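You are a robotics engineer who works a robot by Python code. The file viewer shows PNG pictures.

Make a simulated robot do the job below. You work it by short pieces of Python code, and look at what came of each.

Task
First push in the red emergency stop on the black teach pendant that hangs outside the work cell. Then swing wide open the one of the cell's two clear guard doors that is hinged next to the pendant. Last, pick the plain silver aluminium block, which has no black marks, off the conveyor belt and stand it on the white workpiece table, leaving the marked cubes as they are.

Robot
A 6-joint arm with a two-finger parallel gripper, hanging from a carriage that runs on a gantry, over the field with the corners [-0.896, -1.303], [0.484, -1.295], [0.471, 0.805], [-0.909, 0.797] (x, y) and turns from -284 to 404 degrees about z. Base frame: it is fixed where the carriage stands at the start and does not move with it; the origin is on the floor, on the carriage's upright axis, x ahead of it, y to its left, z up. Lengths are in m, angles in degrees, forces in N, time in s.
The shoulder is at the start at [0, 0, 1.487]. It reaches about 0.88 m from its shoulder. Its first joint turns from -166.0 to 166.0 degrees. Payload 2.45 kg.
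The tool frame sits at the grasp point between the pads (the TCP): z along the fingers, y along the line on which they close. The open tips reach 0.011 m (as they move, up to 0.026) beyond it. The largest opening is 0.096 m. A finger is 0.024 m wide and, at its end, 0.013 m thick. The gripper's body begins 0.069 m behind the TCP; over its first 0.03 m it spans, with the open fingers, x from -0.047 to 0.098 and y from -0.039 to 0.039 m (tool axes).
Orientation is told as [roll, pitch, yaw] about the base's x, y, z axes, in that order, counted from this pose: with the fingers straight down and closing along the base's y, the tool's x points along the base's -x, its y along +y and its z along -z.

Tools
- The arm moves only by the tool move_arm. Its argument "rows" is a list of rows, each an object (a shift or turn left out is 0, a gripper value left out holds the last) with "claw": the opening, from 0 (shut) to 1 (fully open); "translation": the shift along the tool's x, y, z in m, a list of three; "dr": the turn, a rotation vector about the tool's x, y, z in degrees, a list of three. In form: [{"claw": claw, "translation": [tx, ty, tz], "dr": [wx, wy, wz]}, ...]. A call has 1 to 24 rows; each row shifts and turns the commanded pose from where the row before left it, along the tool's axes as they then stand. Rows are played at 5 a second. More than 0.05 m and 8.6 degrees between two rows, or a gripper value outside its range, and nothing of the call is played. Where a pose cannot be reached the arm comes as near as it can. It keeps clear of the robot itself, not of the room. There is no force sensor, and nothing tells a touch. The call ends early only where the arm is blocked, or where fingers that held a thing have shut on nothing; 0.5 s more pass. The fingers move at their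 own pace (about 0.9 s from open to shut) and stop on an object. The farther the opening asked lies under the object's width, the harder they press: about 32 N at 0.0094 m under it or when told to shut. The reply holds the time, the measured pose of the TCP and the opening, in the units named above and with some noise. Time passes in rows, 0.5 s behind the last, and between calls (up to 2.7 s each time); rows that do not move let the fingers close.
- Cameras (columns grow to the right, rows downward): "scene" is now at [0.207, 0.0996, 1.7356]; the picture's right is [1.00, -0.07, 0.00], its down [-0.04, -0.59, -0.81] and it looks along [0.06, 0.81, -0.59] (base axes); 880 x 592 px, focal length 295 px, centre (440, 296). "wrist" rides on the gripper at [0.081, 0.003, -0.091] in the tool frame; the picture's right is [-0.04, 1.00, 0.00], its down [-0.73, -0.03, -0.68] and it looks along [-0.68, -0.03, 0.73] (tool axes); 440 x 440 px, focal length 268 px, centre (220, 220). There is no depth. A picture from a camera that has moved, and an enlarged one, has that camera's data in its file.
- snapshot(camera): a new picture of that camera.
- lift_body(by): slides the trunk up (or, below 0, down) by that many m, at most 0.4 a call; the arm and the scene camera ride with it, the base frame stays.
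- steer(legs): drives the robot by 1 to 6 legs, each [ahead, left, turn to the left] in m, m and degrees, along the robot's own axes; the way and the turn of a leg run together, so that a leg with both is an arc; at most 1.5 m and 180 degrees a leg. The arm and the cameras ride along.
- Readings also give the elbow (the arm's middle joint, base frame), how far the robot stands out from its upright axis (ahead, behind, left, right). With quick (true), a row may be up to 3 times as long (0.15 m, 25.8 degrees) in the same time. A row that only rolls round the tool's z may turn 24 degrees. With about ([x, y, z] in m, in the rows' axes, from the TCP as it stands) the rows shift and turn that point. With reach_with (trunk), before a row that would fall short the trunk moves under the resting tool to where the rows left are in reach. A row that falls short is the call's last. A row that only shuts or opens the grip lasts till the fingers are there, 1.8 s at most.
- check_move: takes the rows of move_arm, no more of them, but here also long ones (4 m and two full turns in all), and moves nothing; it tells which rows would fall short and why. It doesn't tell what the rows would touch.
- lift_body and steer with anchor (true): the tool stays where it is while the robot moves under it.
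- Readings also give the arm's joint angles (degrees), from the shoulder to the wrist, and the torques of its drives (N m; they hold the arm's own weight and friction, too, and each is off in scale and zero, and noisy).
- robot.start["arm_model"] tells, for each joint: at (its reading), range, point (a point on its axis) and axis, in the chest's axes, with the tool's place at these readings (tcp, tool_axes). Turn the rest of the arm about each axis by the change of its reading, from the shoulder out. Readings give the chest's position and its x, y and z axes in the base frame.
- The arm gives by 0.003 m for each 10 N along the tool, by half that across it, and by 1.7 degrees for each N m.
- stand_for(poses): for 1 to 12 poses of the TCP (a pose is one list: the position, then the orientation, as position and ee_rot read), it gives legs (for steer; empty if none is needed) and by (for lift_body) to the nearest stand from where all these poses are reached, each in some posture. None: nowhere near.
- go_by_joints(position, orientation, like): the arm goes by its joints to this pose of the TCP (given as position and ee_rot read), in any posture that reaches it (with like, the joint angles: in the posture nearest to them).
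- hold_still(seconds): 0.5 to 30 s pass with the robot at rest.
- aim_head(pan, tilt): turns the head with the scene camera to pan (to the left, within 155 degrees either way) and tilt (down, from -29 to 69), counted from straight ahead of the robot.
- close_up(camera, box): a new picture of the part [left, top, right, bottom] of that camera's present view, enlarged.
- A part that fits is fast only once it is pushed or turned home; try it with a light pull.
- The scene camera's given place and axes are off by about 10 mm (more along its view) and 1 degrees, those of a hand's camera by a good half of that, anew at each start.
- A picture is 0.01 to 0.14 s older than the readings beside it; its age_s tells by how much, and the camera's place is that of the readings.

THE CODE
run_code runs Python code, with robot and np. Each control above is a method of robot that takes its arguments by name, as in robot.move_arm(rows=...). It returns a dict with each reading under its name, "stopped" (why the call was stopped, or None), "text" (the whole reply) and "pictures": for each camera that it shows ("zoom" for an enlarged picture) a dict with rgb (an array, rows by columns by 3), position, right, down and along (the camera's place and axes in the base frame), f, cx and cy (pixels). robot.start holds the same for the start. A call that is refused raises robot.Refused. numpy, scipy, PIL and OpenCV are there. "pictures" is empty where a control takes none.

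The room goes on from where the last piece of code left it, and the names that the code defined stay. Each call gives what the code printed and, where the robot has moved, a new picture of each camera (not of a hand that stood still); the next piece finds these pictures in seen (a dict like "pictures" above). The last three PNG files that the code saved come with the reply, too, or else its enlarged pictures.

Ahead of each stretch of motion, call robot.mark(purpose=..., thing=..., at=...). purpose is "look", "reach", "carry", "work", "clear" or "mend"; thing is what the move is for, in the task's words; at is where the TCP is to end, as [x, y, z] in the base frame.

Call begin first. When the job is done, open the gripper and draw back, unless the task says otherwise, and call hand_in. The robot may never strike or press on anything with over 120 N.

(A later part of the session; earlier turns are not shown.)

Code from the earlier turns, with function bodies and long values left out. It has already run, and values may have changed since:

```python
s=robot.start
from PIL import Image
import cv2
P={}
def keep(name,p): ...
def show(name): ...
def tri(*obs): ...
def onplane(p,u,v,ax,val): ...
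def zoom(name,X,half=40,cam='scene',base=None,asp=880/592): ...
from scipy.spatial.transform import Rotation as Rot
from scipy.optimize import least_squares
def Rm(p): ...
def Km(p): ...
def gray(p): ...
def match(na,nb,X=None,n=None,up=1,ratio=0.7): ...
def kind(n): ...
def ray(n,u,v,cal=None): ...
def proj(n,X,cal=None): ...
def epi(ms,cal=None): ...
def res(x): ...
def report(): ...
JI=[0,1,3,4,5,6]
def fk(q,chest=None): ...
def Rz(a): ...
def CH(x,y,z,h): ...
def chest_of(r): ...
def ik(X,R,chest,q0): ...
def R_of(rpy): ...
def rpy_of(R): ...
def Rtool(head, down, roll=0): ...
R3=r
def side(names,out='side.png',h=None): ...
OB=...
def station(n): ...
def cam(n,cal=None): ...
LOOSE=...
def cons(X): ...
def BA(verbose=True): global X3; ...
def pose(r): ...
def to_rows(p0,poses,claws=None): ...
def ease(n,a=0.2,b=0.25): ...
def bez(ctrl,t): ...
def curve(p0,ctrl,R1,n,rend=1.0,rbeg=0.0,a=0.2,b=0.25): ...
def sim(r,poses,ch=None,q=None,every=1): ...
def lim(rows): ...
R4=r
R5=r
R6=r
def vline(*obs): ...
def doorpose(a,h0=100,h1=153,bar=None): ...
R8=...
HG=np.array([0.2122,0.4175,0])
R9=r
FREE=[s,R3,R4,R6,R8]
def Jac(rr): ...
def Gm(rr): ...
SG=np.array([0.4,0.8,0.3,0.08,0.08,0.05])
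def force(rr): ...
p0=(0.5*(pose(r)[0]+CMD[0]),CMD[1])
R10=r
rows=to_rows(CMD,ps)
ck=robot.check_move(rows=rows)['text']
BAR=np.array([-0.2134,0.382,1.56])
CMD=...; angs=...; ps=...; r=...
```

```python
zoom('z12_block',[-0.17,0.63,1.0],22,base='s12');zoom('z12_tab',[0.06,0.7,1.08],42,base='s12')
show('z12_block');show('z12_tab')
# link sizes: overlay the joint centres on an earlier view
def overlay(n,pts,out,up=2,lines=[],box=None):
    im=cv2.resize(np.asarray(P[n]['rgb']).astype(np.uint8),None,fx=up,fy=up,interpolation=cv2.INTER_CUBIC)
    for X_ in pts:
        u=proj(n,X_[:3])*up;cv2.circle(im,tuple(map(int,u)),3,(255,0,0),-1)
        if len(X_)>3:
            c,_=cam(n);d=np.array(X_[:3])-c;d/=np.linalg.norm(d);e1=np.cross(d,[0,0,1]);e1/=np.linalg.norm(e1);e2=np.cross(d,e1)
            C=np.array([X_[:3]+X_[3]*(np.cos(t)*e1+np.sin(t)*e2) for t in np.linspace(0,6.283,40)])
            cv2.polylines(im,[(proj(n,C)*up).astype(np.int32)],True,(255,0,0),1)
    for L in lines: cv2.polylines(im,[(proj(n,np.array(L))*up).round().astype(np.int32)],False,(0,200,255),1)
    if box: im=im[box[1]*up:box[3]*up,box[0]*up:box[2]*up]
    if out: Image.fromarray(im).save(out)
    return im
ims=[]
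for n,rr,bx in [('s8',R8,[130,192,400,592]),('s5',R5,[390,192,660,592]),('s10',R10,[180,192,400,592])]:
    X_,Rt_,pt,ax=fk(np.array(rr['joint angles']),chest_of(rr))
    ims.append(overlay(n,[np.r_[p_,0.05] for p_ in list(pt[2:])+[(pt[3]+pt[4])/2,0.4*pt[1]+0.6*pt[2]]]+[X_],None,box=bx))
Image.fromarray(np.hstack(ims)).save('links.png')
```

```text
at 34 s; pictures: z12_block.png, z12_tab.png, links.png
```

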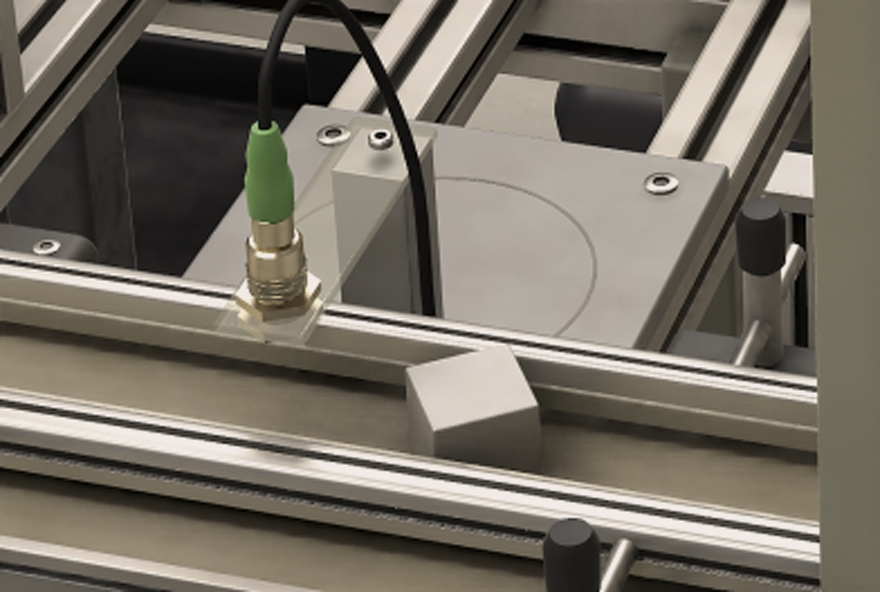

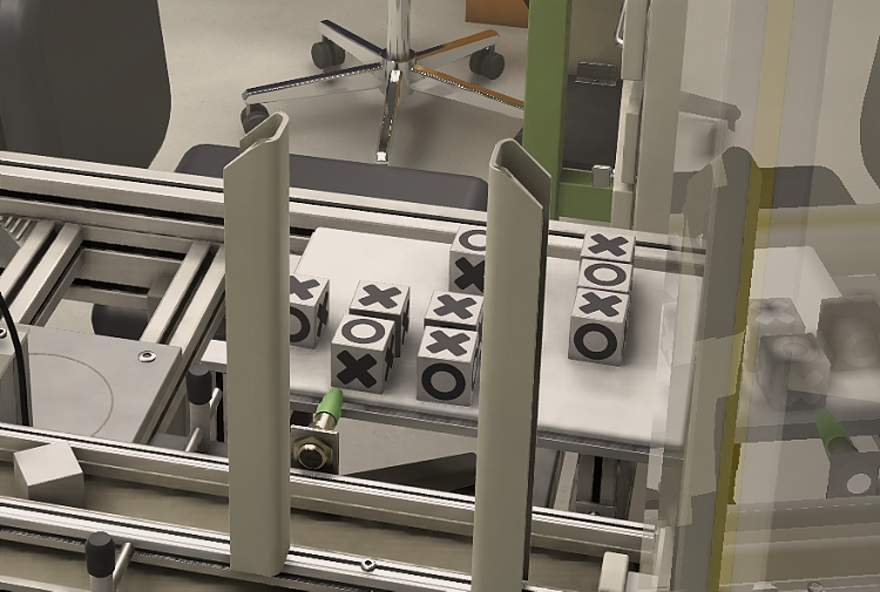

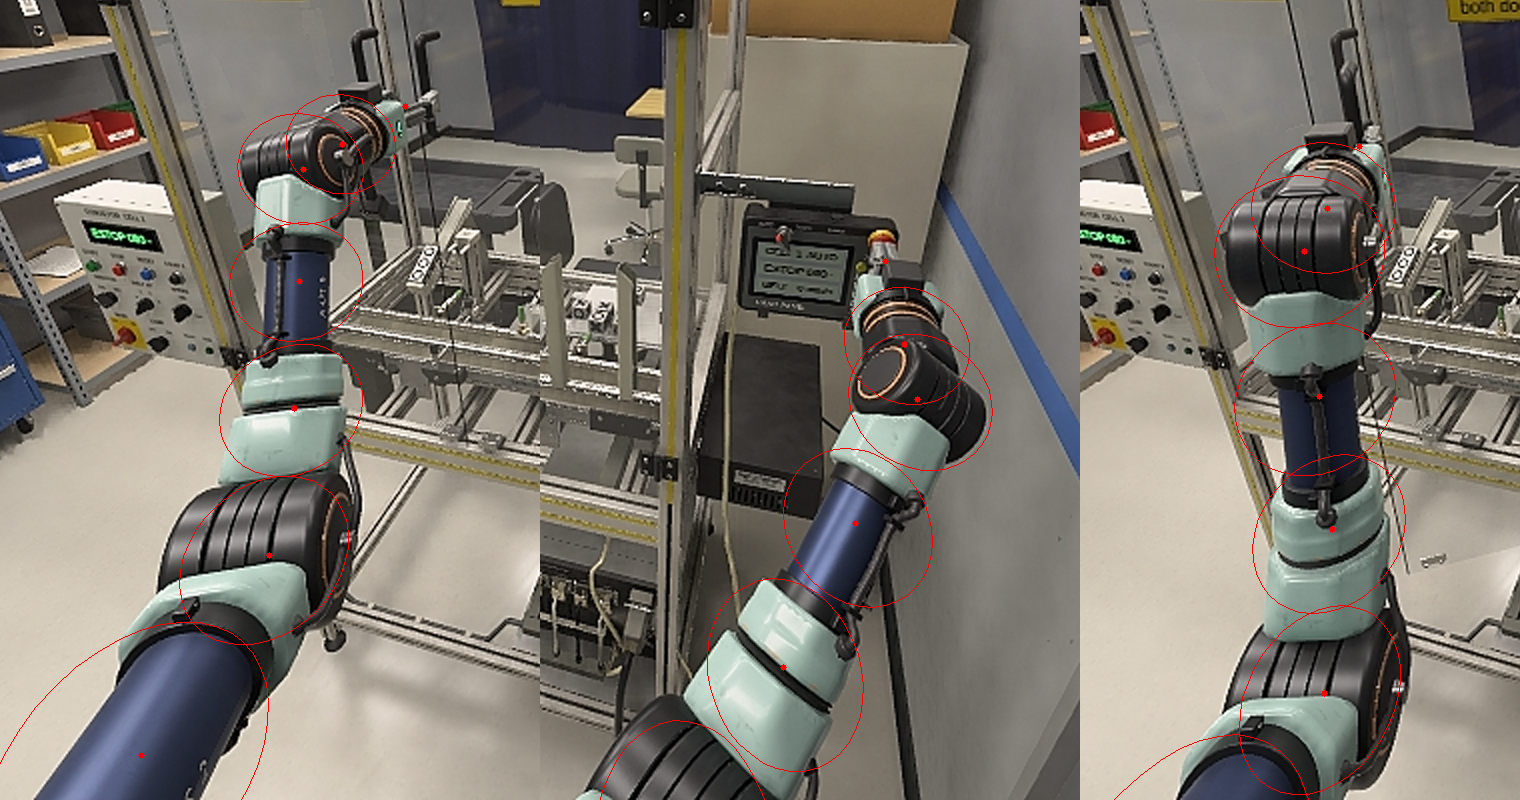

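```python
for n,uv in dict(blk0=(406,368),blk1=(508,344),blk2=(538,405),blk3=(433,431),platescrew=(661,182),sensscrew=(380,135),senstop=(265,125),knob=(572,532)).items(): OB[n].append(('z12_block',*uv))
for n,uv in dict(cubeOf=(363,329),cubeX2=(383,295),cubeXf=(449,342),cubeXr=(600,304),tabBL=(314,228),railscrew=(368,564),postL=(282,112),postLf=(223,169),postR=(506,140)).items(): OB[n].append(('z12_tab',*uv))
OB['knob2']=[('z1_block',750,187),('z12_block',761,210)]
OB['plateFR']=[('z0_block',210,311),('z1_block',245,186),('z12_block',306,341)];LOOSE['plateFR']=3
BA(['blk0','blk1','blk2','blk3','senstop','sensscrew','knob','knob2','plateFR','railscrew','postL','postLf','postR','postRf','tabBL','tabBR','tabFR','cubeX1','cubeX2','cubeOb','cubeXr','cubeXf'])
print('cable top',onplane('z3_block',330,33,0,-0.224))
BOX={'postL':([-0.035,0.568,0.95],[0.003,0.605,1.245]),'postR':([0.095,0.568,0.95],[0.135,0.605,1.245]),
'ldoor':([-0.75,0.425,0.85],[-0.262,0.435,1.83]),'lhandle':([-0.319,0.374,1.49],[-0.303,0.43,1.64]),'rwall':([0.205,0.41,0],[0.26,1.1,1.88]),
'beam':([-0.8,0.425,1.82],[0.26,0.47,1.88]),'sill':([-0.8,0.425,0.75],[0.26,0.48,0.89]),'switch':([-0.33,0.43,1.79],[-0.19,0.46,1.83]),
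'sensor':([-0.234,0.622,1.0],[-0.218,0.71,1.095]),'conv':([-0.7,0.53,0.9],[0.2,0.69,0.972]),'knob':([-0.106,0.528,0.9],[-0.087,0.547,1.005]),'cubes':([-0.07,0.74,0.95],[0.075,0.822,1.007])}
def spheres(q,ch):
    X_,Rt_,pt,ax=fk(q,ch);S=[]
    for t in (0.3,0.5,0.7,0.85): S.append(('upper',pt[1]*(1-t)+pt[2]*t,0.045))
    S+=[('elbow',pt[2],0.062),('fore0',(pt[2]+pt[3])/2,0.052),('fore1',pt[3],0.045)]
    for t in (0.25,0.5,0.75): S.append(('fore',pt[3]*(1-t)+pt[4]*t,0.038))
    S+=[('wrist',pt[4],0.057),('w2',pt[5],0.042),('body',X_+Rt_@[0,0,-0.11],0.046),('cam',X_+Rt_@[0.085,0,-0.1],0.027)]
    for z in np.arange(0,0.6,0.05): S.append(('col',ch[0]+[0,0,z],0.097))
    return S
def clear(q,ch):
    out=[]
    for n,c,rad in spheres(q,ch):
        for b,(lo,hi) in BOX.items(): out.append((round(float(np.linalg.norm(c-np.clip(c,lo,hi))-rad),3),n,b))
    return sorted(out)
BC=np.mean([X3[f'blk{i}'] for i in range(4)],axis=0);print(BC)
for i in range(4):
    d=X3[f'blk{(i+1)%4}']-X3[f'blk{i}'];print(np.linalg.norm(d),np.degrees(np.arctan2(d[1],d[0])))
res_=[]
for tilt in (0,10,15):
  best=[]
  for x in (-0.22,-0.19,-0.16,-0.13):
    for y in (0.27,0.29):
      for z in (1.487,1.53,1.58):
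        ch=CH(x,y,z,0);cl_=[];ok=True;qs=[]
        for X_,R_ in [([BC[0],BC[1],0.975],Rtool(128,90-tilt)),([BC[0],BC[1],1.07],Rtool(128,90-tilt)),([-0.025,0.865,1.005],Rtool(75,90-tilt))]:
            q,e=ik(np.array(X_),R_,ch,[-85,30,0,70,0,-90,0]);ok&=e<0.5;cl_+=clear(q,ch);qs.append(q[JI].round())
        if ok: best.append((sorted(c for c in cl_ if c[2] not in('sensor','knob'))[:2],(x,y,z),qs))
  best.sort(key=lambda b:-b[0][0][0]);print('tilt',tilt)
  for b in best[:3]: print(b)
```

```text
scene [0.3342 0.0427 0.2144] [-0.0123  0.0054  0.0045] wrist [-0.1719  0.2376  0.0956] [-0.0062 -0.004  -0.0125] sd [0.0009 0.0016 0.0012 0.0009 0.0013 0.0011 0.0052 0.0038 0.0033 0.0011 0.0013 0.0016]
blk0 [-0.1847  0.6298  0.9741] [0.0017 0.0023 0.0023] [0.9, 0.9, 0.7, 0.6]
blk1 [-0.1587  0.6503  0.9733] [0.0017 0.0024 0.0024] [0.5, 0.5, 0.2, 0.6]
blk2 [-0.1391  0.6244  0.9728] [0.0016 0.0022 0.0023] [0.2, 0.7, 0.5, 0.6]
blk3 [-0.166   0.6043  0.9729] [0.0016 0.0022 0.0023] [1.0, 0.9, 0.3, 0.5]
tabFR [0.2026 0.7423 0.9683] [0.0012 0.0032 0.0033] [2.2, 2.4]
tabBR [0.2007 0.9357 0.9683] [0.0015 0.0039 0.0032] [0.9, 0.7, 0.5]
tabBL [-0.0736  0.9332  0.9682] [0.002  0.004  0.0032] [1.1, 1.6, 1.0, 1.9]
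cubeX2 [0.0016 0.802  1.0065] [0.0016 0.0035 0.0031] [0.7, 1.1, 0.6, 2.4]
cubeX1 [-0.0522  0.7996  1.0062] [0.0017 0.0031 0.0027] [0.1, 0.3]
cubeOb [0.0513 0.886  1.0062] [0.0016 0.0034 0.0027] [0.4, 0.5]
cubeXr [0.14   0.8267 1.0065] [0.0014 0.0032 0.0027] [1.6, 2.5, 0.7]
cubeXf [0.0533 0.7622 1.0063] [0.0014 0.0029 0.0026] [1.4, 0.9, 0.8]
postL [-0.0111  0.6014  1.2432] [0.0021 0.0048 0.004 ] [0.9, 1.0, 0.5, 1.5]
postR [0.1049 0.6047 1.2406] [0.0015 0.0046 0.0038] [4.6, 5.4, 2.0, 0.6]
postLf [-0.033   0.5715  1.2229] [0.0014 0.0022 0.0019] [0.9, 0.3, 0.1, 1.0]
postRf [0.1285 0.5795 1.2166] [0.0013 0.0047 0.0045] [0.3, 1.1, 1.2]
railscrew [0.0409 0.5908 0.9701] [0.0012 0.0023 0.0026] [0.8, 0.6, 0.6, 0.3]
sensscrew [-0.2236  0.71    1.0018] [0.002  0.0028 0.0025] [0.4, 1.4, 0.5]
senstop [-0.2255  0.6286  1.0586] [0.0028 0.004  0.0038] [1.0, 1.5, 1.1]
knob [-0.0964  0.5366  1.0028] [0.0014 0.0019 0.0021] [1.0, 0.7, 0.6]
knob2 [-0.0902  0.7014  1.0011] [0.0016 0.0028 0.0026] [0.8, 1.0]
plateFR [-0.2094  0.6102  0.9944] [0.0025 0.0035 0.004 ] [0.4, 2.3, 1.9]
[array([-1.8,  4.4]), array([0.4, 9.3]), array([2.7, 0.7]), array([-1.9,  0.1]), array([ 1.7, -1.3]), array([-1. , -0.8])]
cable top [-0.224   0.6672  1.084 ]
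[-0.1621  0.6272  0.9733]
0.03310177114493081 38.3563396141792
0.03254756388566556 -52.84661577929669
0.03357758968057735 -143.24886115118773
0.03164169331766806 126.26069338794258
tilt 0
tilt 10
([(0.026, 'fore1', 'postL'), (0.038, 'col', 'beam')], (-0.16, 0.29, 1.58), [array([-86.,  -5.,  96.,   7., -84., -42.]), array([ -86.,   -5.,  113.,    7., -101.,  -40.]), array([-77.,  45.,  26.,  -0., -61.,   2.])])
([(0.021, 'col', 'lhandle'), (0.021, 'col', 'lhandle')], (-0.22, 0.29, 1.53), [array([-75.,  -4., 104.,   8., -94., -52.]), array([ -75.,   -1.,  119.,    9., -112.,  -49.]), array([-71.,  44.,  38.,   1., -72.,  -4.])])
([(0.02, 'fore1', 'postL'), (0.031, 'fore0', 'postL')], (-0.19, 0.27, 1.53), [array([-81.,  -2., 102.,   7., -93., -46.]), array([ -81.,    1.,  117.,    8., -111.,  -44.]), array([-74.,  49.,  29.,   0., -68.,  -1.])])
tilt 15
([(0.026, 'fore1', 'postL'), (0.035, 'wrist', 'postL')], (-0.22, 0.27, 1.53), [array([-73.,  -3., 102.,  12., -91., -54.]), array([ -73.,    0.,  117.,   13., -108.,  -50.]), array([-72.,  45.,  36.,   1., -66.,  -4.])])
([(0.026, 'fore1', 'postL'), (0.035, 'wrist', 'postL')], (-0.16, 0.27, 1.58), [array([-84.,  -4.,  95.,  11., -79., -45.]), array([-84.,  -4., 112.,  10., -97., -42.]), array([-77.,  47.,  21.,  -1., -53.,   3.])])
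([(0.023, 'fore1', 'postL'), (0.035, 'wrist', 'postL')], (-0.19, 0.29, 1.58), [array([-78.,  -7.,  97.,  12., -81., -51.]), array([-78.,  -6., 114.,  12., -98., -48.]), array([-74.,  40.,  34.,   0., -60.,  -1.])])
at 34 s; pictures: none, as the robot has not moved
```

```python
for tilt in (12,15):
  best=[]
  for x in (-0.2,-0.185,-0.17):
    for y in (0.275,0.29):
      for z in (1.56,1.58,1.60,1.62):
       for hd in (80,90):
        ch=CH(x,y,z,0);cl_=[];ok=True;qs=[]
        for X_,R_ in [([BC[0],BC[1],0.975],Rtool(127.5,90-tilt)),([BC[0],BC[1],1.07],Rtool(127.5,90-tilt)),([-0.08,0.78,1.08],Rtool(100,90-tilt)),([-0.03,0.86,1.06],Rtool(hd,90-tilt)),([-0.03,0.86,1.003],Rtool(hd,90-tilt))]:
            q,e=ik(np.array(X_),R_,ch,[-85,30,0,70,0,-90,0]);ok&=e<0.5;cl_+=clear(q,ch);qs.append(q[JI].round())
        if ok: best.append((sorted(set(c for c in cl_ if c[2] not in('sensor','knob')))[:4],(x,y,z,hd),qs[-1]))
  best.sort(key=lambda b:-b[0][0][0]);print('tilt',tilt)
  for b in best[:5]: print(b)
print(sorted(set(cl_))[:6])
```

```text
tilt 12
([(0.031, 'fore1', 'postL'), (0.032, 'fore1', 'postL'), (0.036, 'col', 'lhandle'), (0.038, 'col', 'beam')], (-0.2, 0.29, 1.58, 80), array([-73.,  44.,  27.,   2., -59.,  -8.]))
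([(0.028, 'fore1', 'postL'), (0.036, 'fore', 'postL'), (0.038, 'col', 'beam'), (0.039, 'col', 'beam')], (-0.17, 0.29, 1.6, 80), array([-76.,  46.,  18.,   1., -53.,  -5.]))
([(0.027, 'fore1', 'postL'), (0.028, 'fore1', 'postL'), (0.038, 'fore', 'postL'), (0.04, 'fore', 'postL')], (-0.2, 0.275, 1.56, 80), array([-73.,  47.,  25.,   2., -60.,  -7.]))
([(0.027, 'fore1', 'postL'), (0.03, 'fore1', 'postL'), (0.036, 'col', 'lhandle'), (0.038, 'col', 'beam')], (-0.2, 0.29, 1.58, 90), array([-72.,  45.,  25.,   4., -59., -20.]))
([(0.025, 'fore1', 'postL'), (0.036, 'fore', 'postL'), (0.038, 'col', 'beam'), (0.039, 'col', 'beam')], (-0.17, 0.29, 1.6, 90), array([-75.,  49.,  13.,   4., -50., -17.]))
tilt 15
([(0.035, 'wrist', 'postL'), (0.036, 'col', 'lhandle'), (0.036, 'fore', 'postL'), (0.036, 'fore1', 'postL')], (-0.2, 0.29, 1.6, 80), array([-73.,  45.,  21.,   2., -51.,  -9.]))
([(0.032, 'fore1', 'postL'), (0.034, 'fore', 'postL'), (0.035, 'wrist', 'postL'), (0.036, 'fore1', 'postL')], (-0.2, 0.275, 1.58, 80), array([-73.,  48.,  20.,   2., -52.,  -8.]))
([(0.032, 'fore1', 'postL'), (0.035, 'wrist', 'postL'), (0.036, 'col', 'lhandle'), (0.036, 'fore', 'postL')], (-0.2, 0.29, 1.6, 90), array([-72.,  49.,  13.,   6., -47., -22.]))
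([(0.03, 'fore1', 'postL'), (0.033, 'fore', 'postL'), (0.035, 'wrist', 'postL'), (0.038, 'col', 'beam')], (-0.185, 0.29, 1.6, 80), array([-74.,  42.,  27.,   2., -54.,  -7.]))
([(0.027, 'fore1', 'postL'), (0.034, 'fore', 'postL'), (0.035, 'wrist', 'postL'), (0.039, 'fore', 'postL')], (-0.2, 0.275, 1.58, 90), array([-72.,  51.,  13.,   6., -49., -21.]))
[(0.018, 'cam', 'knob'), (0.029, 'body', 'sensor'), (0.031, 'fore1', 'postL'), (0.033, 'fore', 'postL'), (0.035, 'wrist', 'postL'), (0.038, 'col', 'beam')]
at 34 s; pictures: none, as the robot has not moved
```

```python
STAND=np.array([-0.185,0.283,1.59]);HEAD=-12
PRE=np.array([-0.15,0.575,1.105]);RPICK=Rtool(127.5,76)
ch=chest_of(r)
trav=ch[0]+Rz(-HEAD)@(PRE-STAND);Rtrav=Rz(-HEAD)@RPICK;print(trav)
Xm=pose(r)[0];Rc=CMD[1];zt=Rc[:,2]
out=[(Xm+[0.001,0,0]-zt*0.012,Rc),(Xm+[0.001,0,0]-zt*0.036,Rc)]
p1=out[-1]
ps=out+curve(p1,[p1[0]-zt*0.09+[0,0,-0.01],[0.44,-0.17,1.2],[0.3,-0.2,1.0],trav],Rtrav,21,rend=0.72,a=0.04,b=0.15)
cl=[None]*len(ps);cl[5]=0.47
rows=[{'claw':0.33}]+to_rows(CMD,ps,cl);print(len(rows),lim(rows[1:]))
Q=sim(r,ps,every=2)
DA=99.3
def door_d(c):
    l=Rz(-DA)@(c-HG);return np.linalg.norm(l-np.clip(l,[-0.476,0.008,0.87],[0,0.018,1.82]))
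def hand_d(c):
    l=Rz(-DA)@(c-HG);return np.linalg.norm(l-np.clip(l,[-0.435,-0.043,1.49],[-0.42,0.01,1.64]))
for i,q in enumerate(Q):
    X_,R_,_,_=fk(q,ch);S=spheres(q,ch)+[('tip',X_,0.035),('kn',X_+R_@[0,0,-0.04],0.05)]
    print(i,min((round(min(door_d(c),hand_d(c))-rad,3),n) for n,c,rad in S),end='; ')
print(robot.check_move(rows=rows)['text'])
```

```text
[ 0.0428 -0.114   1.0021]
24 (np.float64(0.040661837955691615), np.float64(5.394219375530998))
0 [ 0.328 -0.003  1.561] [ -34.   61.   80.  114. -108.  -35.] 0.0 elb [ 0.34 -0.23  1.35] wr [ 0.53 -0.1   1.56]
2 [ 0.377 -0.033  1.54 ] [ -28.   63.   74.  112. -115.  -39.] 5.9 elb [ 0.36 -0.25  1.36] wr [ 0.57 -0.14  1.56]
3 [ 0.39  -0.051  1.506] [ -26.   58.   80.  110. -115.  -39.] 24.8 elb [ 0.36 -0.27  1.33] wr [ 0.57 -0.17  1.53]
4 [ 0.397 -0.067  1.469] [ -23.   53.   85.  106. -115.  -40.] 42.4 elb [ 0.35 -0.29  1.3 ] wr [ 0.56 -0.2   1.51]
5 [ 0.4   -0.081  1.431] [ -22.   48.   91.  102. -115.  -43.] 59.0 elb [ 0.33 -0.3   1.28] wr [ 0.55 -0.22  1.48]
6 [ 0.4   -0.094  1.393] [ -21.   42.   96.   98. -115.  -47.] 74.4 elb [ 0.32 -0.31  1.25] wr [ 0.53 -0.23  1.45]
7 [ 0.396 -0.107  1.354] [ -20.   37.  100.   92. -115.  -52.] 87.7 elb [ 0.3  -0.33  1.22] wr [ 0.52 -0.25  1.42]
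8 [ 0.39  -0.118  1.316] [ -19.   31.  104.   84. -115.  -58.] 98.0 elb [ 0.27 -0.34  1.2 ] wr [ 0.5  -0.26  1.39]
9 [ 0.381 -0.128  1.277] [ -20.   25.  108.   76. -115.  -66.] 104.1 elb [ 0.24 -0.35  1.18] wr [ 0.48 -0.26  1.36]
10 [ 0.369 -0.137  1.24 ] [ -21.   19.  112.   66. -115.  -73.] 105.1 elb [ 0.21 -0.35  1.16] wr [ 0.45 -0.26  1.34]
11 [ 0.354 -0.145  1.203] [ -23.   13.  116.   55. -115.  -80.] 100.1 elb [ 0.18 -0.36  1.15] wr [ 0.42 -0.26  1.32]
12 [ 0.335 -0.152  1.167] [ -26.    8.  120.   44. -115.  -86.] 89.3 elb [ 0.14 -0.37  1.14] wr [ 0.38 -0.26  1.3 ]
13 [ 0.313 -0.156  1.133] [ -30.    3.  124.   35. -115.  -89.] 73.7 elb [ 0.11 -0.38  1.14] wr [ 0.35 -0.25  1.29]
14 [ 0.288 -0.159  1.102] [ -35.   -2.  126.   26. -115.  -90.] 55.3 elb [ 0.09 -0.39  1.13] wr [ 0.31 -0.24  1.28]
15 [ 0.258 -0.159  1.074] [ -42.   -5.  128.   19. -115.  -88.] 36.4 elb [ 0.07 -0.4   1.13] wr [ 0.28 -0.22  1.27]
16 [ 0.225 -0.157  1.05 ] [ -48.   -7.  127.   16. -115.  -84.] 19.8 elb [ 0.06 -0.41  1.13] wr [ 0.25 -0.2   1.25]
17 [ 0.19  -0.152  1.031] [ -54.   -9.  127.   16. -115.  -78.] 5.1 elb [ 0.06 -0.42  1.13] wr [ 0.23 -0.19  1.24]
18 [ 0.152 -0.145  1.017] [ -62.  -11.  127.   15. -112.  -72.] 0.0 elb [ 0.05 -0.43  1.13] wr [ 0.19 -0.18  1.23]
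20 [ 0.078 -0.125  1.003] [ -79.  -13.  126.   13. -106.  -57.] 0.0 elb [ 0.06 -0.45  1.13] wr [ 0.12 -0.16  1.22]
22 [ 0.043 -0.114  1.002] [ -87.  -12.  124.   11. -104.  -49.] 0.0 elb [ 0.07 -0.44  1.13] wr [ 0.08 -0.15  1.22]
0 (np.float64(-0.031), 'tip'); 1 (np.float64(-0.009), 'tip'); 2 (np.float64(0.022), 'tip'); 3 (np.float64(0.037), 'tip'); 4 (np.float64(0.049), 'tip'); 5 (np.float64(0.069), 'tip'); 6 (np.float64(0.073), 'tip'); 7 (np.float64(0.073), 'tip'); 8 (np.float64(0.072), 'tip'); 9 (np.float64(0.068), 'tip'); 10 (np.float64(0.063), 'tip'); 11 (np.float64(0.056), 'tip'); 12 (np.float64(0.053), 'tip'); 13 (np.float64(0.054), 'tip'); 14 (np.float64(0.059), 'tip'); 15 (np.float64(0.062), 'kn'); 16 (np.float64(0.067), 'kn'); 17 (np.float64(0.078), 'kn'); 18 (np.float64(0.09), 'wrist'); 19 (np.float64(0.107), 'wrist'); 20 (np.float64(0.128), 'wrist'); 21 (np.float64(0.145), 'wrist'); 22 (np.float64(0.153), 'wrist'); would fall short: row 5, 6, 7, 8, 9, 10, 11, 12, 13, 14, 15, 16, 17, 24 (row 5: joint 5 at its end (1 is at the shoulder); short by 0.042 m and 6.0 degrees; another posture of the arm reaches the last pose; with reach_with the robot looks for a place from which the rows are in reach)
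at 34 s; pictures: scene, wrist
```

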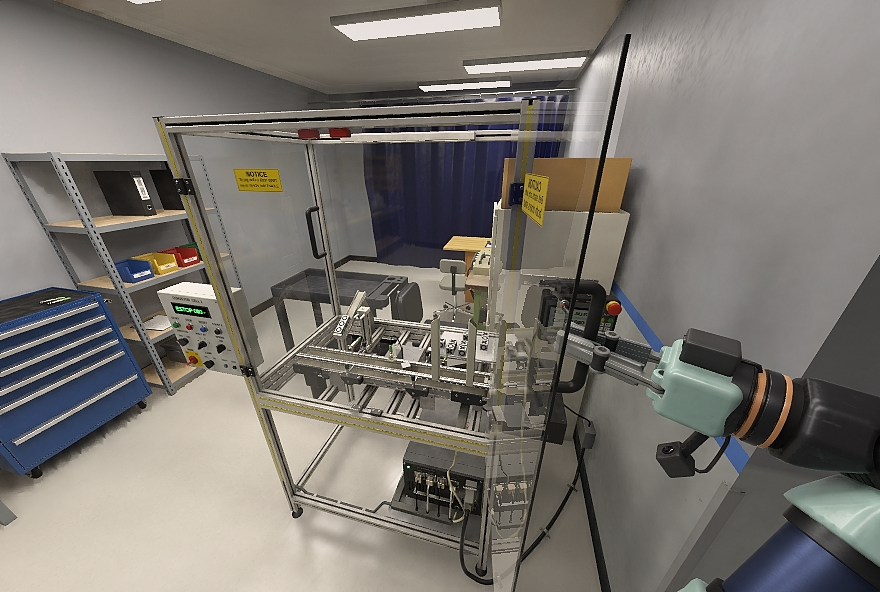

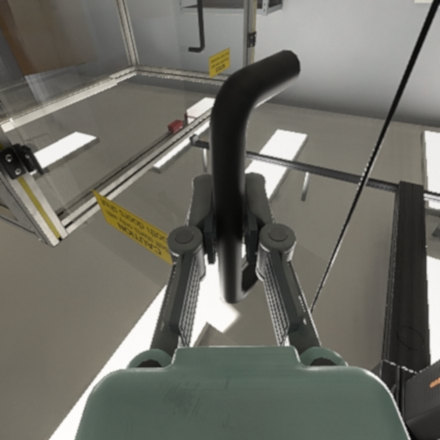

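```python
out=[(Xm+[0.001,0,0]-zt*0.013,Rc),(Xm+[0.001,0,0]-zt*0.040,Rc)]
qa=sim(r,out,every=1)[-1];qb,e=ik(trav,Rtrav,ch,[-87,-12,0,124,11,-104,-49])
def qcurve(ctrl,n,ch,a=0.05,b=0.15):
    T=np.linspace(0,1,120);Qs=[bez(ctrl,t) for t in T];F=[fk(q,ch)[:2] for q in Qs]
    d=[max(np.linalg.norm(F[i+1][0]-F[i][0])/0.05,np.degrees(Rot.from_matrix(F[i][1].T@F[i+1][1]).magnitude())/8.6) for i in range(len(T)-1)]
    L=np.r_[0,np.cumsum(d)];L/=L[-1]
    Qo=[bez(ctrl,np.interp(u,L,T)) for u in ease(n,a,b)]
    return Qo,[fk(q,ch)[:2] for q in Qo]
c1=qa+np.array([13,-8,0,12,-8,0,-3]);c2=np.array([-36,-8,0,134,35,-112,-50])
Q,ps2=qcurve([qa,c1,c2,qb],21,ch)
ps=out+ps2
cl=[None]*len(ps);cl[5]=0.47
rows=[{'claw':0.33}]+to_rows(CMD,ps,cl);print(len(rows),lim(rows[1:]))
for i,q in enumerate(Q):
    X_,R_,_,_=fk(q,ch);S=spheres(q,ch)+[('tip',X_,0.035),('kn',X_+R_@[0,0,-0.04],0.05)]
    print(i,X_.round(3),q[JI].round(),min((round(float(min(door_d(c),hand_d(c))-rad),3),n) for n,c,rad in S))
print(robot.check_move(rows=rows)['text'])
```

```text
0 [ 0.329 -0.004  1.561] [ -34.   61.   79.  114. -108.  -35.] 0.0 elb [ 0.34 -0.23  1.35] wr [ 0.53 -0.1   1.56]
1 [ 0.353 -0.016  1.561] [ -31.   63.   75.  115. -111.  -37.] 0.0 elb [ 0.35 -0.24  1.36] wr [ 0.55 -0.12  1.56]
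24 (np.float64(0.037317074836477795), np.float64(6.410481608121124))
0 [ 0.368 -0.026  1.537] [ -29.   60.   79.  111. -111.  -38.] (0.012, 'tip')
1 [ 0.374 -0.027  1.5  ] [ -27.   55.   83.  107. -111.  -39.] (0.018, 'tip')
2 [ 0.374 -0.024  1.463] [ -27.   51.   87.  101. -111.  -40.] (0.024, 'tip')
3 [ 0.369 -0.019  1.426] [ -28.   46.   91.   96. -111.  -41.] (0.044, 'tip')
4 [ 0.362 -0.015  1.39 ] [ -28.   42.   94.   91. -111.  -42.] (0.051, 'tip')
5 [ 0.352 -0.011  1.354] [ -29.   38.   98.   86. -111.  -42.] (0.042, 'tip')
6 [ 0.339 -0.008  1.319] [ -31.   33.  101.   81. -111.  -43.] (0.029, 'tip')
7 [ 0.323 -0.006  1.286] [ -33.   29.  104.   75. -110.  -44.] (0.014, 'tip')
8 [ 0.306 -0.006  1.253] [ -35.   25.  107.   70. -110.  -45.] (-0.003, 'tip')
9 [ 0.286 -0.008  1.221] [ -37.   20.  110.   64. -110.  -45.] (-0.023, 'tip')
10 [ 0.264 -0.013  1.191] [ -40.   16.  113.   59. -110.  -46.] (-0.045, 'kn')
11 [ 0.241 -0.019  1.162] [ -43.   12.  116.   53. -110.  -46.] (-0.04, 'kn')
12 [ 0.217 -0.028  1.135] [ -47.    8.  118.   48. -109.  -47.] (-0.014, 'kn')
13 [ 0.192 -0.039  1.11 ] [ -51.    4.  121.   42. -109.  -48.] (0.007, 'body')
14 [ 0.166 -0.052  1.087] [ -55.    0.  123.   36. -108.  -48.] (0.033, 'body')
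15 [ 0.14  -0.067  1.065] [ -61.   -3.  124.   30. -108.  -48.] (0.053, 'wrist')
16 [ 0.113 -0.083  1.044] [ -67.   -7.  125.   24. -107.  -49.] (0.075, 'wrist')
17 [ 0.088 -0.097  1.027] [ -74.   -9.  126.   19. -106.  -49.] (0.102, 'wrist')
18 [ 0.065 -0.107  1.014] [ -80.  -11.  125.   15. -105.  -49.] (0.127, 'wrist')
19 [ 0.05  -0.112  1.006] [ -85.  -11.  125.   12. -104.  -49.] (0.144, 'wrist')
20 [ 0.043 -0.114  1.002] [ -87.  -12.  124.   11. -104.  -49.] (0.153, 'wrist')
every row is in reach
at 34 s; pictures: scene, wrist
```

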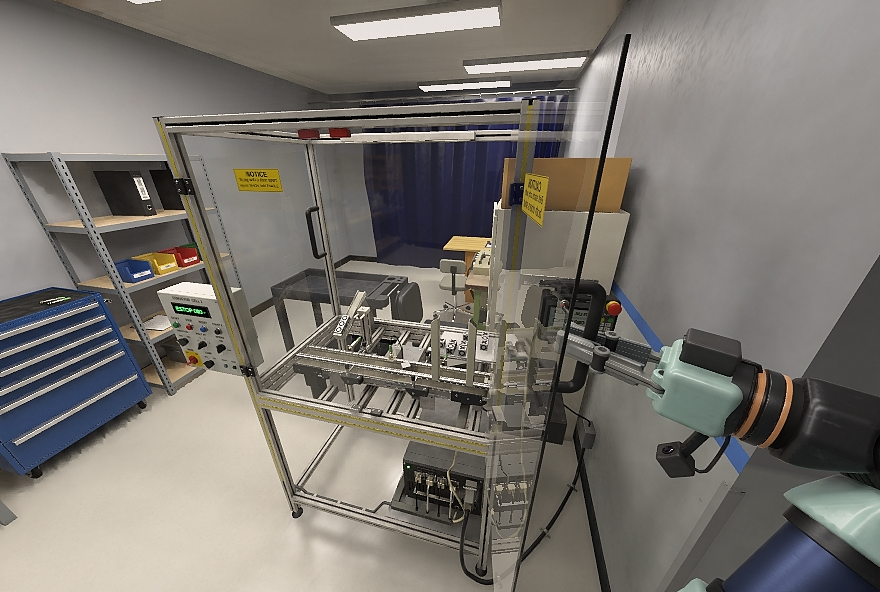

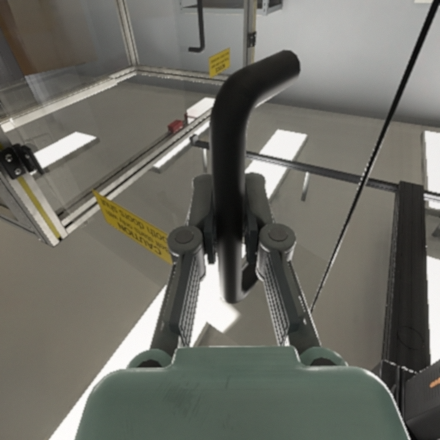

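```python
def clr(q):
    X_,R_,pt,_=fk(q,ch)
    S=[(pt[4],0.057),(X_+R_@[0,0,-0.11],0.05),(X_+R_@[0.085,0,-0.1],0.03),(X_,0.035),(X_+R_@[0,0,-0.04],0.05)]
    return min(min(door_d(c),hand_d(c))-rad for c,rad in S),X_,R_
TT=np.linspace(0,1,25)
def cost(x):
    c1=np.zeros(7);c2=np.zeros(7);c1[JI]=x[:6];c2[JI]=x[6:]
    Qs=np.array([bez([qa,c1,c2,qb],t) for t in TT]);C=[clr(q) for q in Qs]
    need=np.minimum(0.065,-0.005+TT*0.55)
    Xs=np.array([c[1] for c in C])
    return np.r_[np.maximum(0,need-[c[0] for c in C])*300,np.diff(Xs,axis=0).ravel()*10,np.diff(Qs,axis=0).ravel()*0.05,np.maximum(0,-112-Qs[:,5])*1,np.maximum(0,Qs[:,3]-138)*1]
o=least_squares(cost,np.r_[(qa+[25,-8,0,12,-30,0,-3])[JI],[-15,-25,134,10,-110,-50]],max_nfev=40)
c1=np.zeros(7);c2=np.zeros(7);c1[JI]=o.x[:6];c2[JI]=o.x[6:];print(c1,c2)
Q,ps2=qcurve([qa,c1,c2,qb],21,ch)
ps=out+ps2
cl=[None]*len(ps);cl[5]=0.47
rows=[{'claw':0.33}]+to_rows(CMD,ps,cl);print(len(rows),lim(rows[1:]))
for i,q in enumerate(Q): print(i,clr(q)[1].round(3),q[JI].round(),round(clr(q)[0],3))
print(robot.check_move(rows=rows)['text'])
```

```text
[  -3.6993   23.5469    0.      103.4159   86.6622 -108.9799  -41.2076] [   0.6894  -21.5091    0.      139.2616   29.9865 -118.1362  -45.1272]
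24 (np.float64(0.04569737459180062), np.float64(7.8575499881172375))
0 [ 0.372 -0.026  1.527] [ -28.   59.   78.  112. -111.  -38.] 0.016
1 [ 0.39  -0.038  1.487] [ -25.   54.   82.  108. -110.  -38.] 0.038
2 [ 0.404 -0.052  1.446] [ -22.   49.   86.  103. -110.  -39.] 0.067
3 [ 0.413 -0.067  1.404] [ -20.   43.   90.   99. -111.  -39.] 0.098
4 [ 0.418 -0.081  1.361] [ -17.   38.   94.   94. -111.  -40.] 0.105
5 [ 0.418 -0.095  1.317] [ -16.   32.   98.   88. -111.  -40.] 0.108
6 [ 0.412 -0.109  1.274] [ -14.   26.  102.   82. -111.  -41.] 0.107
7 [ 0.4   -0.121  1.232] [ -14.   20.  106.   76. -111.  -42.] 0.102
8 [ 0.382 -0.132  1.191] [ -14.   15.  111.   69. -112.  -42.] 0.093
9 [ 0.358 -0.141  1.153] [ -15.    9.  115.   62. -112.  -43.] 0.082
10 [ 0.329 -0.148  1.119] [ -18.    3.  119.   54. -112.  -44.] 0.071
11 [ 0.295 -0.153  1.089] [ -23.   -2.  122.   46. -112.  -45.] 0.065
12 [ 0.257 -0.155  1.064] [ -29.   -7.  125.   38. -111.  -45.] 0.066
13 [ 0.222 -0.155  1.046] [ -38.  -10.  127.   31. -111.  -46.] 0.073
14 [ 0.19  -0.151  1.033] [ -46.  -12.  128.   26. -110.  -47.] 0.08
15 [ 0.161 -0.144  1.023] [ -55.  -13.  128.   22. -109.  -47.] 0.092
16 [ 0.133 -0.137  1.016] [ -63.  -13.  127.   18. -108.  -48.] 0.102
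17 [ 0.103 -0.128  1.01 ] [ -72.  -13.  127.   15. -106.  -48.] 0.112
18 [ 0.074 -0.12   1.006] [ -79.  -12.  126.   13. -105.  -49.] 0.129
19 [ 0.053 -0.116  1.003] [ -85.  -12.  125.   12. -104.  -49.] 0.145
20 [ 0.043 -0.114  1.002] [ -87.  -12.  124.   11. -104.  -49.] 0.153
every row is in reach
at 34 s; pictures: scene, wrist
```

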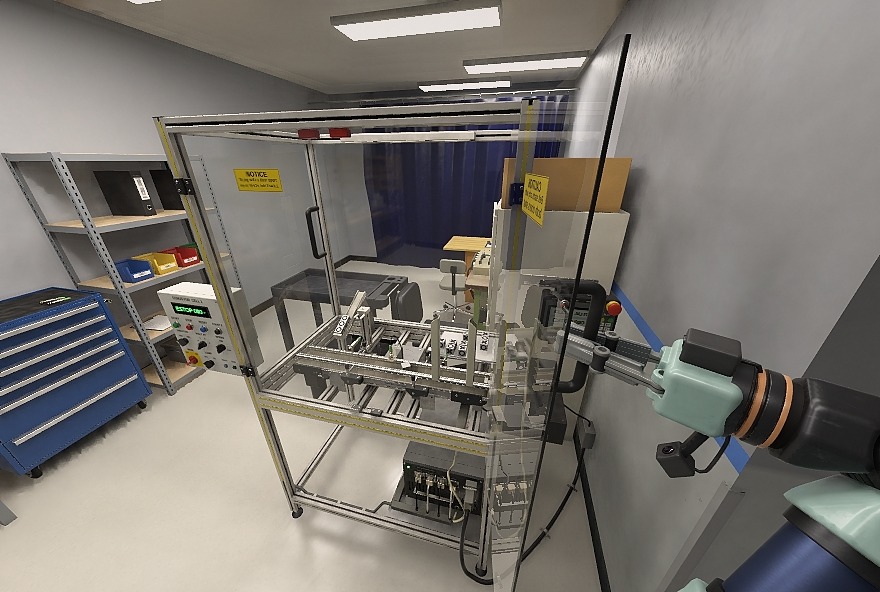

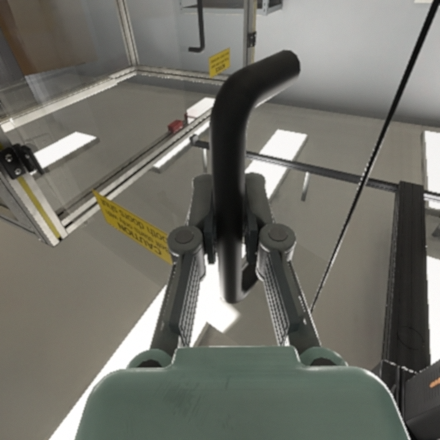

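```python
robot.mark(purpose='clear',thing='clear guard door next to the pendant',at=list(map(float,ps[-1][0])))
r=robot.move_arm(rows=rows);print(r['stopped'],r['text']);CMD=ps[-1];R13=r;FREE.append(r)
keep('s13',robot.snapshot(camera='scene')['pictures']['scene'])
print(CMD[0],rpy_of(CMD[1]))
for a in (95,100): print(a,proj('s13',HG+Rz(a)@[-0.473,0.012,1.7]))
```

```text
None t: 39.1
position: [0.04, -0.1165, 1.0002]
ee_rot: [-0.2, -14.1, 139.5]
gripper_width: 0.0452
joint angles: [-88.0, -12.1, 0.0, 124.6, 11.2, -103.4, -48.3]
joint torques: [-0.59, 6.85, -1.17, 4.76, 0.21, 0.42, -0.02]
elbow: [0.0677, -0.443, 1.1303]
joints allow a turn about the tool's z of: [220.0, -120.0]
trunk travel left (down, up): [-0.441, 0.161]
robot x, y, heading: [0.0736, -0.4084, -0.1]
stands out: [0.305, 0.094, 0.33, 0.104]
chest position: [0.0693, -0.4072, 1.4871]
chest axes: [[1.0, -0.004, 0.0001], [0.004, 1.0, 0.0], [-0.0001, 0.0, 1.0]]
head pan, tilt: [104.9, 24.9]
[ 0.0428 -0.114   1.0021] [ -0.  -14.  139.5]
95 [531.15   226.3578]
100 [584.7187 227.7522]
at 39 s; pictures: scene, wrist
```

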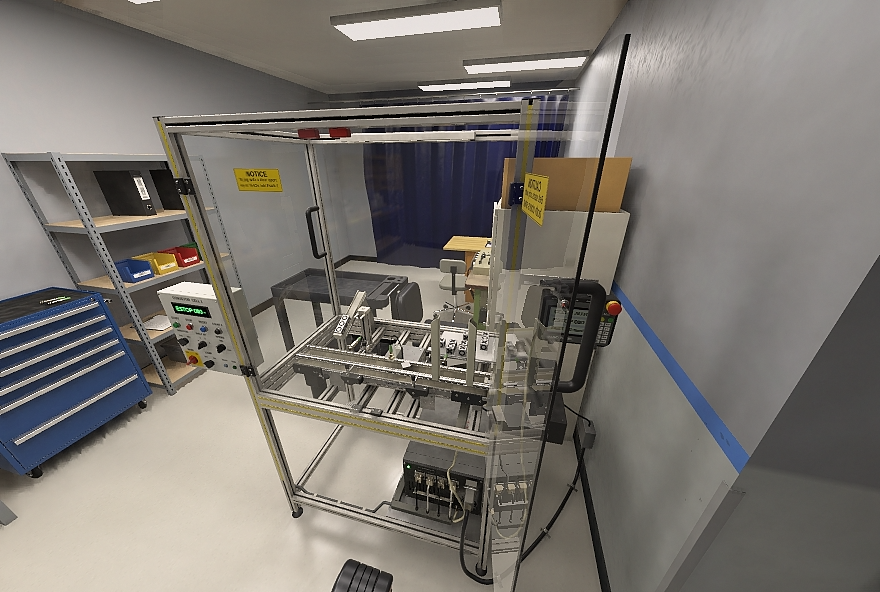

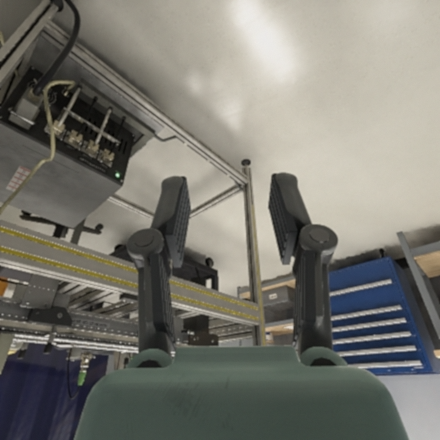

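```python
robot.mark(purpose='reach',thing='plain silver aluminium block',at=list(map(float,PRE)))
r=robot.lift_body(by=0.103);print(r['stopped'])
r=robot.steer(legs=[[-0.29,0.36,-12]]);print(r['stopped'])
r=robot.aim_head(pan=105,tilt=52);print(r['text']);R14=r
keep('s14',robot.snapshot(camera='scene')['pictures']['scene']);keep('w14',robot.snapshot(camera='wrist')['pictures']['wrist'])
zoom('z14_hingeL',[0.21,0.42,1.0],25,base='s14')
zoom('z14_block',[-0.17,0.63,1.0],25,base='s14');zoom('z14_tab',[0.06,0.75,1.05],50,base='s14')
```

```text
None
None
t: 45.1
position: [-0.1462, 0.2758, 1.1049]
ee_rot: [-0.1, -14.1, 126.8]
gripper_width: 0.0452
joint angles: [-87.9, -12.0, 0.0, 124.6, 11.4, -103.4, -48.2]
joint torques: [-0.63, 6.33, -1.15, 4.82, 0.16, 0.37, -0.08]
elbow: [-0.1883, -0.0536, 1.2352]
trunk travel left (down, up): [-0.544, 0.058]
robot x, y, heading: [-0.1845, -0.0209, -13.0]
stands out: [0.306, 0.094, 0.33, 0.103]
chest position: [-0.1823, -0.0166, 1.5891]
chest axes: [[0.9742, -0.2259, 0.0], [0.2259, 0.9742, 0.0], [0.0, 0.0, 1.0]]
head pan, tilt: [105.0, 51.9]
at 45 s; pictures: scene, wrist, 112_zoom.png, 113_zoom.png, 114_zoom.png
```

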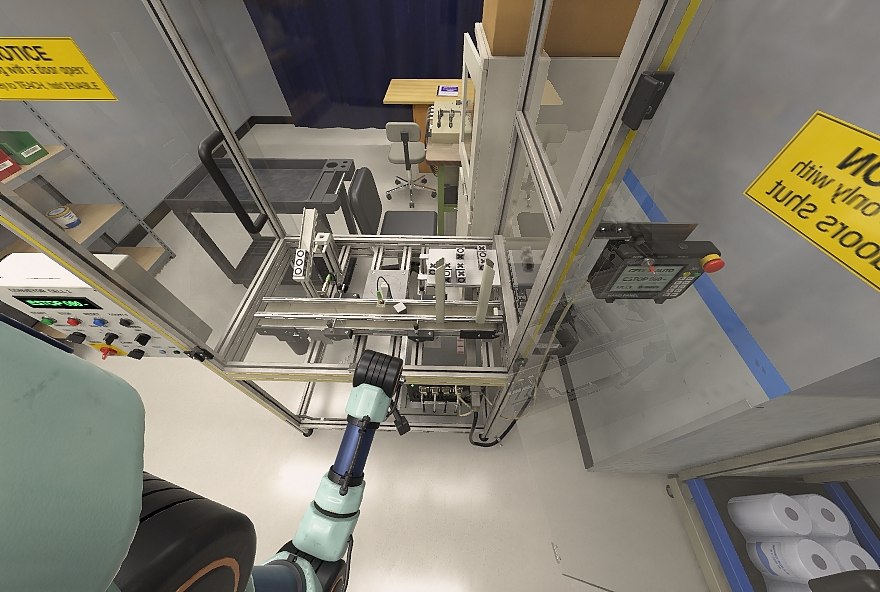

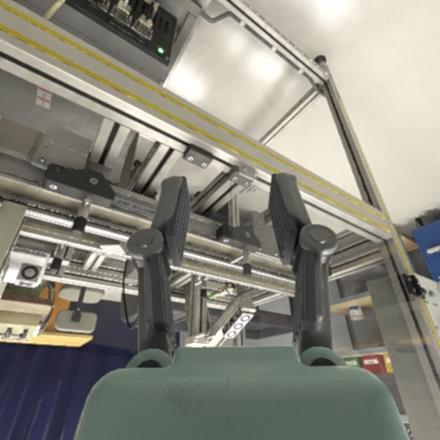

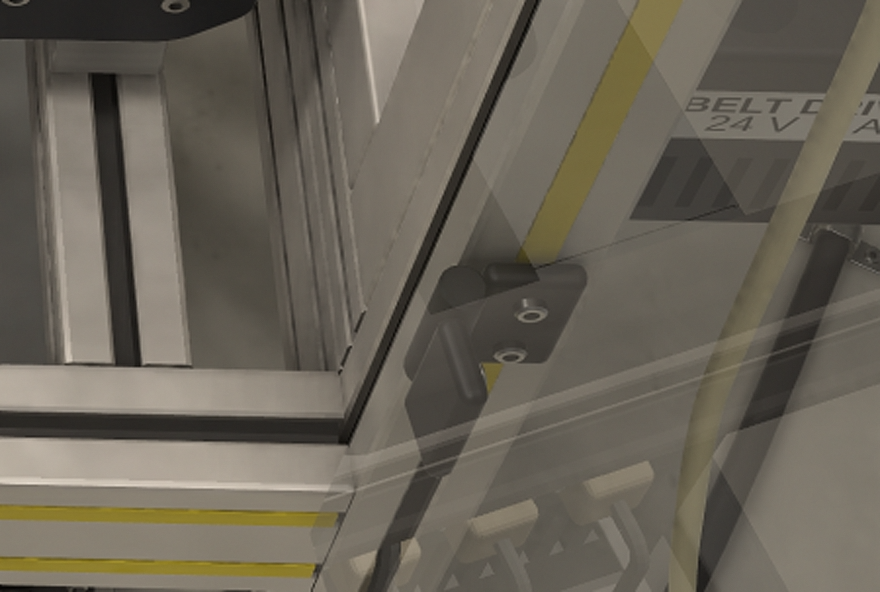

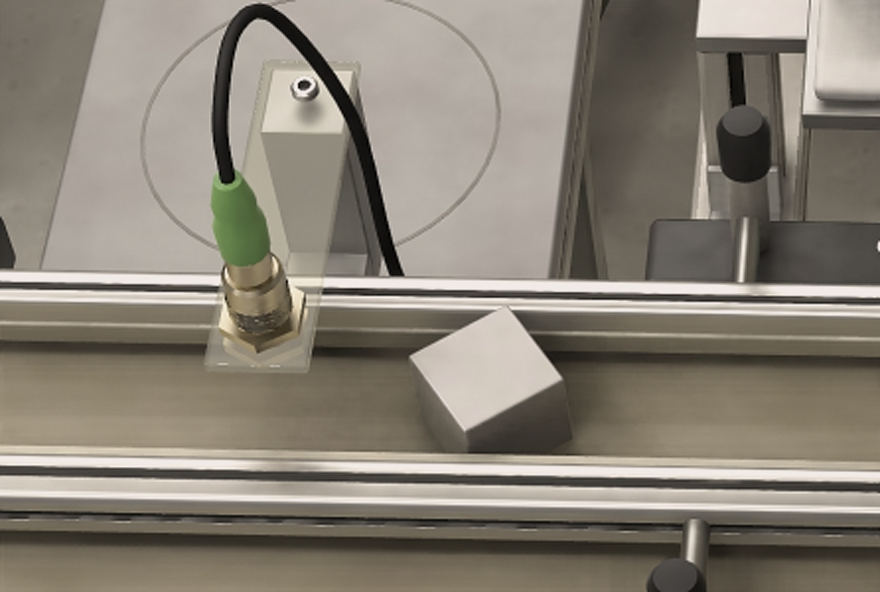

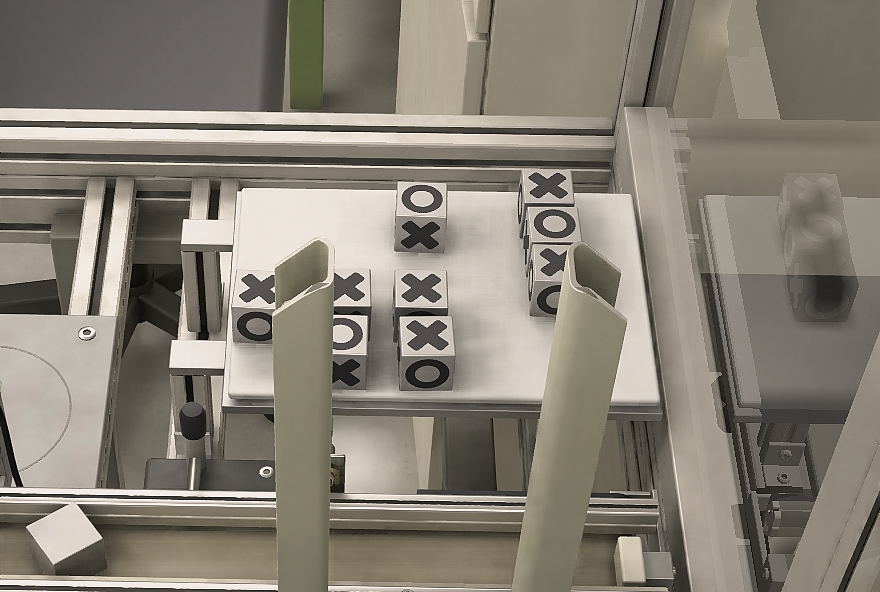

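```python
for n,uv in dict(blk0=(409,357),blk1=(507,306),blk2=(564,379),blk3=(466,432),sensscrew=(304,85),senstop=(226,178),knob=(677,575),knob2=(742,121),plateFR=(309,370)).items(): print(n,(proj('z14_block',X3[n])-uv).round(1),end=' ');OB[n].append(('z14_block',*uv))
for n,uv in dict(cubeXf=(427,334),cubeOb=(422,199),tabBL=(242,188),tabBR=(632,195),tabFR=(660,403),platescrew=(87,332),postLf=(274,310),postRf=(627,319)).items(): OB[n].append(('z14_tab',*uv))
for n,uv in dict(hL_RU=(531,315),hL_RL=(510,357)).items(): OB[n].append(('z14_hingeL',*uv))
OB['blk2b']=[('z14_block',572,438),('z1_block',462,406)];LOOSE['blk2b']=2
print()
BA(['blk0','blk1','blk2','blk3','blk2b','senstop','knob','knob2','plateFR','railscrew','postLf','tabBL','tabBR','tabFR','cubeX1','cubeX2','cubeOb'])
def atxy(n,u,v,xy):
    c,d=ray(n,u,v);t=((np.array(xy)-c[:2])@d[:2])/(d[:2]@d[:2]);return c+d*t
print('block foot',atxy('z14_block',572,438,X3['blk2'][:2]),atxy('z1_block',462,406,X3['blk2'][:2]))
def xline(*obs):
    A=[];b=[]
    for o_ in obs:
        c,d=ray(*o_);n=np.array([-d[2],d[1]]);n/=np.linalg.norm(n);A.append(n);b.append(n@c[1:])
    x=np.linalg.lstsq(np.array(A),np.array(b),rcond=None)[0];return x,np.array(A)@x-b
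ims=[]
for n in ['z0_block','z14_block','z12_block']:
    u,v=proj(n,[-0.115,0.63,0.96]);u=int(u);v0=int(np.clip(v-170,0,592-340));print(n,u,v0)
    im=cv2.resize(np.asarray(P[n]['rgb']).astype(np.uint8)[v0:v0+340,u-50:u+50],None,fx=3,fy=3,interpolation=cv2.INTER_CUBIC)
    for vv in range((v0//10+1)*10,v0+340,10):
        cv2.line(im,(145,(vv-v0)*3),(155,(vv-v0)*3),(255,0,0),1);cv2.putText(im,str(vv),(160,(vv-v0)*3+4),0,0.4,(255,0,0),1)
    ims.append(im)
Image.fromarray(np.hstack(ims)).save('rails.png')
```

```text
blk0 [0.5 1.7] blk1 [-2.   1.2] blk2 [-2.2  0.7] blk3 [-3.3  1.1] sensscrew [0.7 4.4] senstop [-2.2 -0.5] knob [-1.8  4.1] knob2 [-1.6  1.1] plateFR [-2.5 -0.3] 
scene [0.3333 0.0707 0.2277] [-0.0125  0.0055  0.0047] wrist [-0.1621  0.2262  0.0911] [-0.0063 -0.004  -0.0126] sd [0.0008 0.0014 0.0011 0.0009 0.0012 0.001  0.0051 0.0038 0.0033 0.0011 0.0013 0.0016]
blk0 [-0.1847  0.6303  0.9737] [0.0016 0.002  0.0022] [1.0, 1.1, 0.5, 0.7, 1.2]
blk1 [-0.1582  0.6501  0.9737] [0.0015 0.002  0.0022] [0.3, 0.7, 0.2, 0.5, 0.5]
blk2 [-0.1385  0.624   0.9734] [0.0014 0.0019 0.0021] [0.6, 0.7, 0.4, 0.8, 0.9]
blk3 [-0.1652  0.6038  0.9737] [0.0015 0.0019 0.0021] [1.3, 1.1, 0.2, 0.9, 1.1]
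tabFR [0.2028 0.743  0.9677] [0.0012 0.0027 0.0029] [2.8, 2.1, 1.7]
tabBR [0.2011 0.9357 0.968 ] [0.0014 0.0033 0.0028] [0.8, 0.9, 0.6, 0.7]
tabBL [-0.0731  0.9338  0.9679] [0.0018 0.0034 0.0028] [0.7, 1.8, 0.8, 2.2, 1.1]
cubeX2 [0.002  0.8019 1.0066] [0.0015 0.0033 0.003 ] [0.7, 1.1, 0.7, 2.4]
cubeX1 [-0.0519  0.8     1.0059] [0.0016 0.0028 0.0025] [0.1, 0.2]
cubeOb [0.0516 0.8862 1.0058] [0.0015 0.003  0.0025] [0.4, 0.6, 0.6]
postLf [-0.0324  0.5713  1.2234] [0.0012 0.0019 0.0017] [1.0, 0.7, 0.5, 1.2, 4.4]
railscrew [0.0413 0.5908 0.9703] [0.0012 0.0022 0.0025] [0.9, 0.6, 0.7, 0.3]
senstop [-0.2247  0.6279  1.0592] [0.0021 0.003  0.003 ] [1.9, 1.2, 1.1, 1.8]
knob [-0.0962  0.537   1.0028] [0.0013 0.0017 0.0019] [1.3, 0.8, 0.5, 1.4]
knob2 [-0.0897  0.7011  1.0015] [0.0014 0.0023 0.0023] [0.8, 1.1, 0.3]
plateFR [-0.2086  0.6096  0.9951] [0.002  0.0029 0.0034] [1.1, 2.6, 1.7, 1.7]
blk2b [-0.1388  0.6245  0.9424] [0.0021 0.0046 0.0065] [0.6, 0.6]
[array([-1.4,  4.7]), array([0.1, 8.4]), array([2.8, 0.7]), array([-1.9,  0.1]), array([ 1.8, -1.3]), array([-1. , -0.8])]
block foot [-0.1387  0.624   0.9428] [-0.1385  0.624   0.9434]
z0_block 598 127
z14_block 648 220
z12_block 618 252
at 45 s; pictures: rails.png
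```

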